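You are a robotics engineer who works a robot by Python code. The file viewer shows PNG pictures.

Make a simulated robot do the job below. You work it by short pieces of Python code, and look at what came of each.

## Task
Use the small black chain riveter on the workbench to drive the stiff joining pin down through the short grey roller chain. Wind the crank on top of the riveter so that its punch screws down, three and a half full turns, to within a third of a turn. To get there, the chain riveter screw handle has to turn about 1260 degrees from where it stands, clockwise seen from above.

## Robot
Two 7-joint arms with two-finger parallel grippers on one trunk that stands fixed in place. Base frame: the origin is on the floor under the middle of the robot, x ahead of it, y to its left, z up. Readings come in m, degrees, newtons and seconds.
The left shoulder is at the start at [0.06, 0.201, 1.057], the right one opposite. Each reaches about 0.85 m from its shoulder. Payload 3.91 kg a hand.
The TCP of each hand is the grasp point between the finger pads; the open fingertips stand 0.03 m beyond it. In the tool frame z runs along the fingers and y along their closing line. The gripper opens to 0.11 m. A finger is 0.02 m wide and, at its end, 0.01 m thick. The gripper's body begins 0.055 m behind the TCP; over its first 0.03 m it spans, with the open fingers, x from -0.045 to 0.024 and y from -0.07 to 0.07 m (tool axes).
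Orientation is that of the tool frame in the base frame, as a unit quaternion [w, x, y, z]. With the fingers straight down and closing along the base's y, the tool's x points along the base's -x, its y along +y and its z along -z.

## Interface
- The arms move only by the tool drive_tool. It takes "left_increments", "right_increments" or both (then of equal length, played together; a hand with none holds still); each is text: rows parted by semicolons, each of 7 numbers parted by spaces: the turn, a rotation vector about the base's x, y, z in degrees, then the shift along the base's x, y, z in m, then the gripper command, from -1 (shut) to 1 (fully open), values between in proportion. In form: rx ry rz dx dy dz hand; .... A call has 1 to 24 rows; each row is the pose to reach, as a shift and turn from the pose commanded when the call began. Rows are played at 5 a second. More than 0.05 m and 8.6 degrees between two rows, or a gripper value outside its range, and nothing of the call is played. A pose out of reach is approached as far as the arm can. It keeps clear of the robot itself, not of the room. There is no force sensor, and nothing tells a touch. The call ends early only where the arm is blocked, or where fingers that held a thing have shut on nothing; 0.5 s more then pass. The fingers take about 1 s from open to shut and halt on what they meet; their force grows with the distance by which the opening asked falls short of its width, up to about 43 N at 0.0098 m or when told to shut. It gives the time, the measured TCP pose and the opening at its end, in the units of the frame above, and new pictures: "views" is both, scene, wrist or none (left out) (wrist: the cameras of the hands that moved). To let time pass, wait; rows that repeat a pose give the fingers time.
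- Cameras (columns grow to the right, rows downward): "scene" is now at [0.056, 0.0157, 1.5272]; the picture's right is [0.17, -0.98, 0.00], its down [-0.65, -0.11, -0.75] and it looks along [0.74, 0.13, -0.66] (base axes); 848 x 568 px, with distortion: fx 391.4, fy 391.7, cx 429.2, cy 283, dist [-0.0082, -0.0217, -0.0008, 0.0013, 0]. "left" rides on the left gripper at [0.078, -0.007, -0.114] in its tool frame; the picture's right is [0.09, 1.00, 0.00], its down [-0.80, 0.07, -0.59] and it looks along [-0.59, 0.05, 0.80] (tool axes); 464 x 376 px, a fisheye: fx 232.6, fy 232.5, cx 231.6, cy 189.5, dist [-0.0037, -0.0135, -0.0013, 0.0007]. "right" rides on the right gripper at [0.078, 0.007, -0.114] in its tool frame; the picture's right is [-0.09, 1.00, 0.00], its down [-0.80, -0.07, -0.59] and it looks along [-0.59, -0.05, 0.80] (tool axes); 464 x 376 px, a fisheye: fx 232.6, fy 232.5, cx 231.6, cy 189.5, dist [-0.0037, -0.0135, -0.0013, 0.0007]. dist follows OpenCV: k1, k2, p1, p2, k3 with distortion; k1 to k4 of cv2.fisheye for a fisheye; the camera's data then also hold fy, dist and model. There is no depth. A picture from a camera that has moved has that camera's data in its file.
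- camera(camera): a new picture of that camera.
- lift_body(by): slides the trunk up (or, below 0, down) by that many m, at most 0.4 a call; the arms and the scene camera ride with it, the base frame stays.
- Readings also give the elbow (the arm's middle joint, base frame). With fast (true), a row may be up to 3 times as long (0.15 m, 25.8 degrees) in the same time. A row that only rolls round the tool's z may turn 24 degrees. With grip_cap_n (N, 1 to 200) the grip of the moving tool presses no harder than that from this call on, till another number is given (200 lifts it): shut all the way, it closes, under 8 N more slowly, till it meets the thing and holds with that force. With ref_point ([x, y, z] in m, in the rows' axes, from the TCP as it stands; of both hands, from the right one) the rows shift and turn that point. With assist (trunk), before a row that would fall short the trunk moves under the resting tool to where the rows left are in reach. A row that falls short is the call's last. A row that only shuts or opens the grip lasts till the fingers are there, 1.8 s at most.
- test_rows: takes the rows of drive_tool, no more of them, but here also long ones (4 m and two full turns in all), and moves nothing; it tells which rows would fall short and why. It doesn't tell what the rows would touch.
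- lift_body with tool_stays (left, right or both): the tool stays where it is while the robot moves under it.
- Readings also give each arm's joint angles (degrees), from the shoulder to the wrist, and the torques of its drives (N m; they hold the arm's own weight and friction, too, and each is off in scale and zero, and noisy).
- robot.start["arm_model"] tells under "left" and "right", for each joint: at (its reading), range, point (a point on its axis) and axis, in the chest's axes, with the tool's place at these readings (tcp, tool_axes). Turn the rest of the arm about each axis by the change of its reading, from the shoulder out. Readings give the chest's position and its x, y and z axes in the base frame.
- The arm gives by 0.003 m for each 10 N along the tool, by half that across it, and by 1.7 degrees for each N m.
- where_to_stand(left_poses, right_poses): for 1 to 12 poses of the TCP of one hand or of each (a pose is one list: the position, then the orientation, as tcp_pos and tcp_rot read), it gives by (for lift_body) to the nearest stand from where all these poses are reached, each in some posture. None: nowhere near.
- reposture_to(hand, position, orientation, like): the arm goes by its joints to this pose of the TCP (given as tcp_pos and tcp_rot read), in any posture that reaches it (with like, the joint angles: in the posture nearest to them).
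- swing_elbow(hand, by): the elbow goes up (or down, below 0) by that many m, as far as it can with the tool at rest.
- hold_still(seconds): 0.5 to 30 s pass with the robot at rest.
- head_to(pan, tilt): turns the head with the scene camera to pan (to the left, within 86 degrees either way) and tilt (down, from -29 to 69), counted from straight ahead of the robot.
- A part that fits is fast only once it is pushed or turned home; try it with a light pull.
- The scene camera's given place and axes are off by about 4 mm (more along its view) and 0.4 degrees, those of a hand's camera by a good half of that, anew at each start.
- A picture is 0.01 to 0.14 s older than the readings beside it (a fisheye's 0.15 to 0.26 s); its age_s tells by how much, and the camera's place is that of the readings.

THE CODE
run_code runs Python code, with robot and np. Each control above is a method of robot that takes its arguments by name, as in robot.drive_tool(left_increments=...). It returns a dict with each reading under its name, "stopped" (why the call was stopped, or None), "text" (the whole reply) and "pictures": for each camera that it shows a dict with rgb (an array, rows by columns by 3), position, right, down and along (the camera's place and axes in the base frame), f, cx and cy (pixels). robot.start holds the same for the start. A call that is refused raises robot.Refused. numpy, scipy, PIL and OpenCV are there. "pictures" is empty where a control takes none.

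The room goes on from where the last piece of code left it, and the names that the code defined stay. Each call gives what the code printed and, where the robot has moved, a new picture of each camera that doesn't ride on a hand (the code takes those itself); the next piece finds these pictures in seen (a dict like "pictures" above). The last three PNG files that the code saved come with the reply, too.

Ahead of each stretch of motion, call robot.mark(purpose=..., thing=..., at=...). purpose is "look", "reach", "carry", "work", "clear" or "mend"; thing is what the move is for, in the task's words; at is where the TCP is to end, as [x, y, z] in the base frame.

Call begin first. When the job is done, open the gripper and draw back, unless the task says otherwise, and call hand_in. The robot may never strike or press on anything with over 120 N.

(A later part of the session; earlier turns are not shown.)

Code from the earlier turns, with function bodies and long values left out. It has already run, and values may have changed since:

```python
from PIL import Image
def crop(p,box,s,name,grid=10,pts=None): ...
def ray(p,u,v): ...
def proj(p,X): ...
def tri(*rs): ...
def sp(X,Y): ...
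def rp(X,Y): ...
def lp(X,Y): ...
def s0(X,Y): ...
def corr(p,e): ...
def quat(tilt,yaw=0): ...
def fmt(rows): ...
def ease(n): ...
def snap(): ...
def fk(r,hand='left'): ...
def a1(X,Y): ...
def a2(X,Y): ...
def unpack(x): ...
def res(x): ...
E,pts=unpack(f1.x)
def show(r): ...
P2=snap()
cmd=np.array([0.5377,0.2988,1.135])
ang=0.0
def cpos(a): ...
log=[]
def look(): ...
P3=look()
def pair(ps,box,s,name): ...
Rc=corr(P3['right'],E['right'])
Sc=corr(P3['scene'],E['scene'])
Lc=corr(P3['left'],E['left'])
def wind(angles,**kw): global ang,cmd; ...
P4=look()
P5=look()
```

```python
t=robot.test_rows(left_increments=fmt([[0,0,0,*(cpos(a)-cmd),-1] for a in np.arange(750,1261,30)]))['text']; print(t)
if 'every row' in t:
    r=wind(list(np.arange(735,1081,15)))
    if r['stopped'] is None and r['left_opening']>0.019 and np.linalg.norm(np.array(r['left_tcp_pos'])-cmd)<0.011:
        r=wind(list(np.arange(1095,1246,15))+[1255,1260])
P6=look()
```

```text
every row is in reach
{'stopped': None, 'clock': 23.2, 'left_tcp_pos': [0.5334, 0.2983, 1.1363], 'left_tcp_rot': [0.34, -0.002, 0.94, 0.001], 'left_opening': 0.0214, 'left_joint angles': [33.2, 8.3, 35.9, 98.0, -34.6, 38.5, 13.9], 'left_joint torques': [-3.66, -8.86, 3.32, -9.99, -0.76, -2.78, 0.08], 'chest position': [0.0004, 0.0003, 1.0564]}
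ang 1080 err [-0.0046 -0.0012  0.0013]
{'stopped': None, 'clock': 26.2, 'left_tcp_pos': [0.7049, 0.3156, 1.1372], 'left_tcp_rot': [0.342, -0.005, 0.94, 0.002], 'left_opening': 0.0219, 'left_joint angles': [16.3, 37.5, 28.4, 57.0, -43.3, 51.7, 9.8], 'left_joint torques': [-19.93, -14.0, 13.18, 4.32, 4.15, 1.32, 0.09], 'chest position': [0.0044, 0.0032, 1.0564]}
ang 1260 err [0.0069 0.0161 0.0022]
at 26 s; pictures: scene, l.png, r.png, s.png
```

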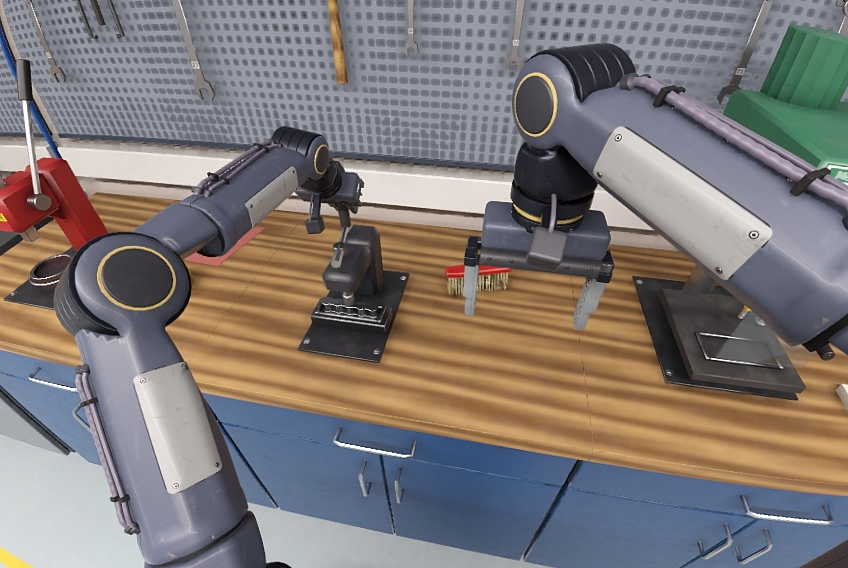

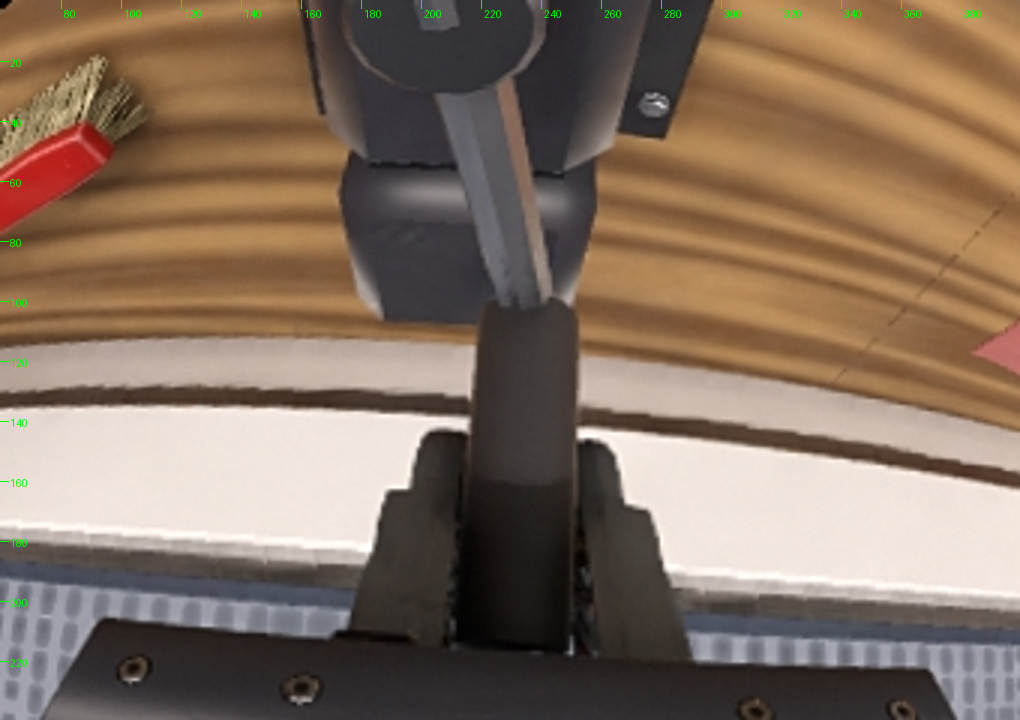

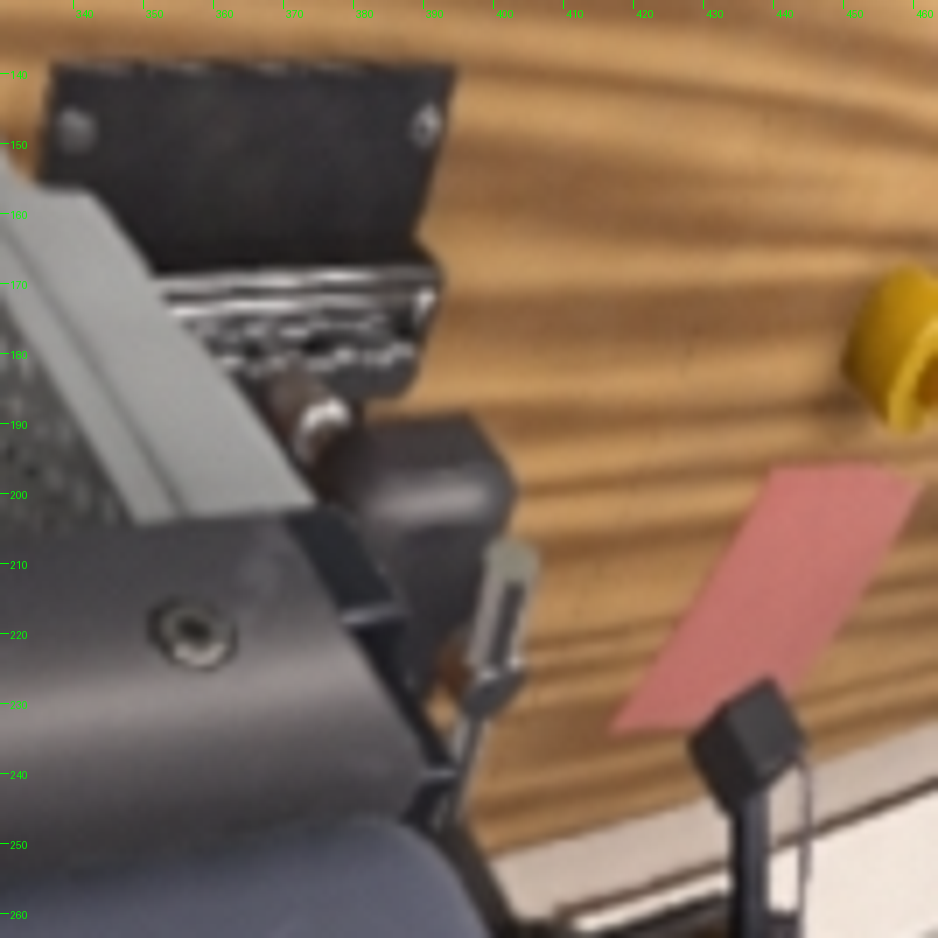

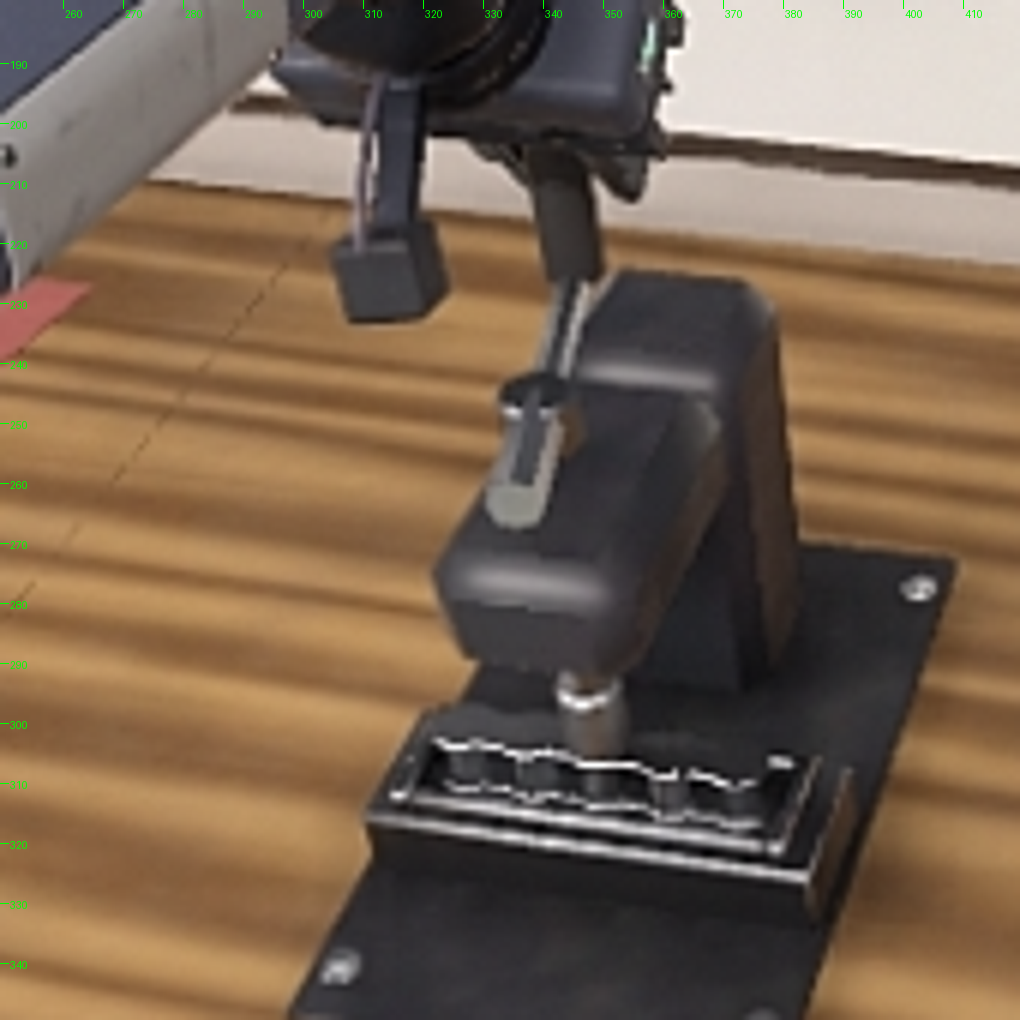

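```python
un=np.array([0,0.015,0]); back=np.array([-0.20,0.0,0.16])
robot.mark(purpose='clear',thing='chain riveter screw handle',at=[float(v) for v in cmd+un+back])
rows=[[0,0,0,*un,-1],[0,0,0,*un,0.2]]+[[0,0,0,*(un+back*s),0.2+0.8*min(1,2*s)] for s in ease(10)]
t=robot.test_rows(left_increments=fmt(rows))['text']; print(t)
if 'every row' in t:
    r=robot.drive_tool(left_increments=fmt(rows)); show(r)
P7=look()
Sc=corr(P7['scene'],E['scene'])
ks=[[0.617-0.08*np.cos(np.radians(a)),0.299+0.08*np.sin(np.radians(a)),1.1587] for a in (1230,1240,1250,1260,1270)]
crop(P7['scene'],(290,180,420,340),7,'s.png',pts=list(proj(Sc,np.array(ks))))
```

```text
every row is in reach
{'stopped': None, 'clock': 29.3, 'left_tcp_pos': [0.4993, 0.3145, 1.2957], 'left_tcp_rot': [0.343, -0.001, 0.939, -0.002], 'left_opening': 0.1101, 'left_joint angles': [28.8, 0.5, 34.9, 76.2, -21.6, 64.4, 1.3], 'left_joint torques': [-1.98, -8.78, 2.6, -6.31, -0.03, -0.64, 0.06], 'chest position': [0.0012, 0.001, 1.0566]}
at 29 s; pictures: scene, l.png, r.png, s.png
```

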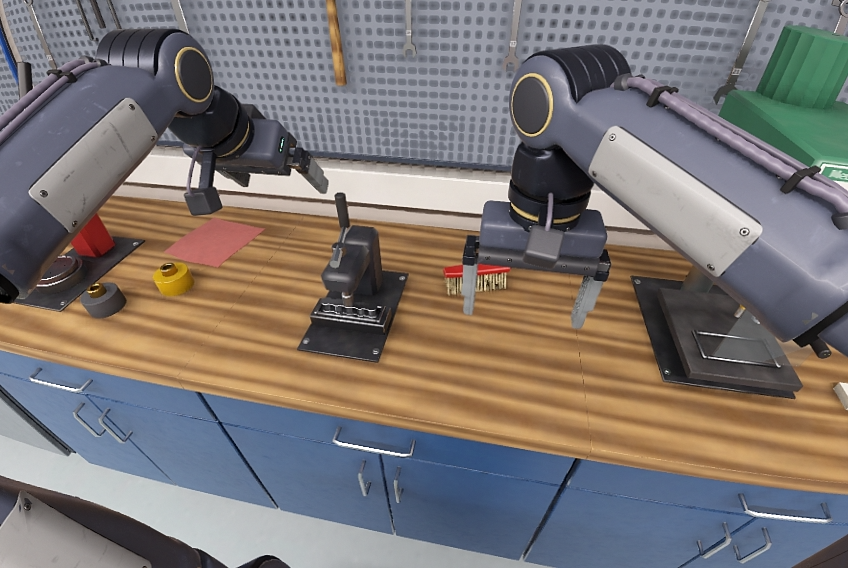

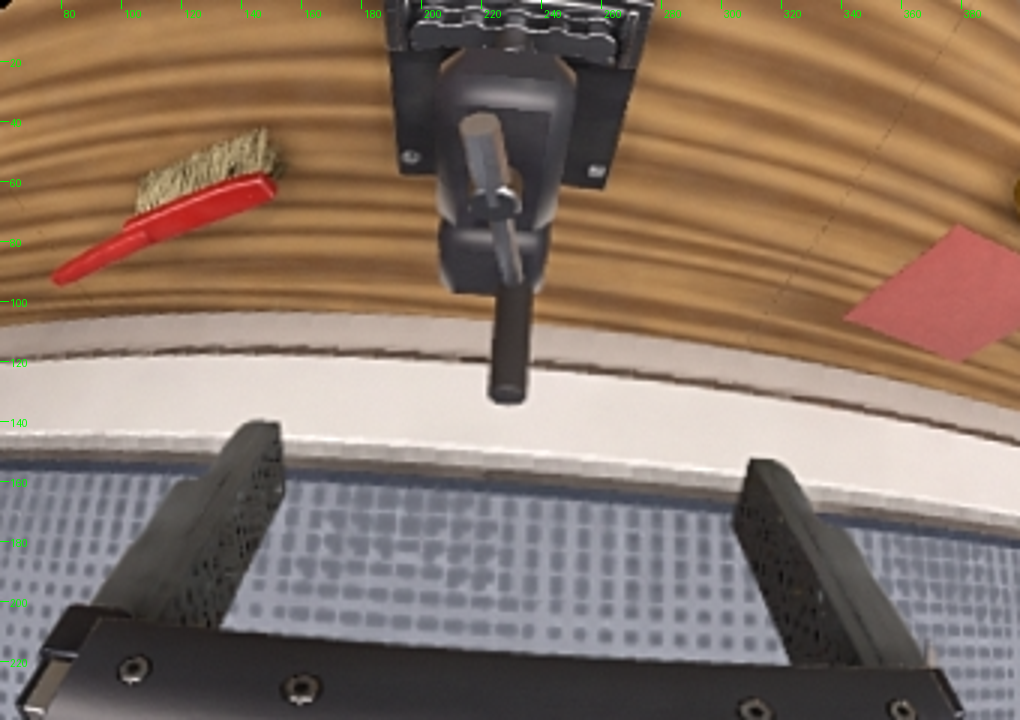

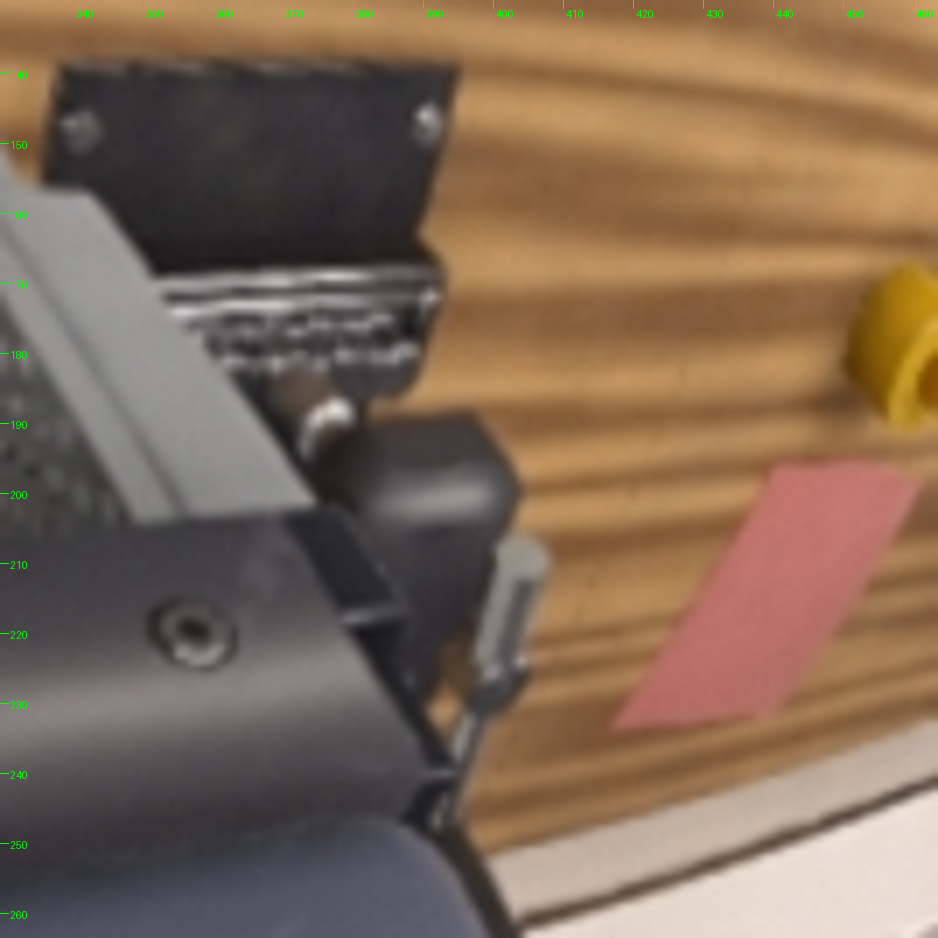

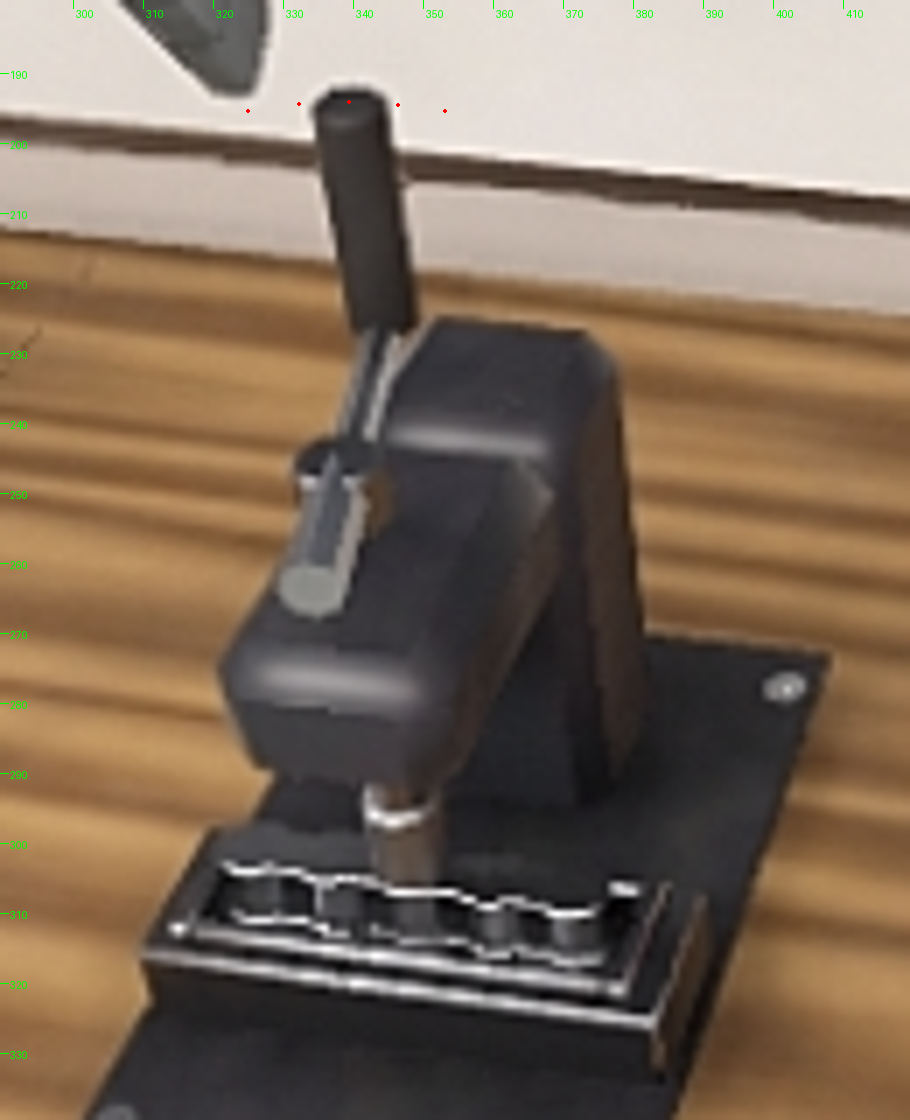

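Request:
hand_in()

```text
Handed in.
```

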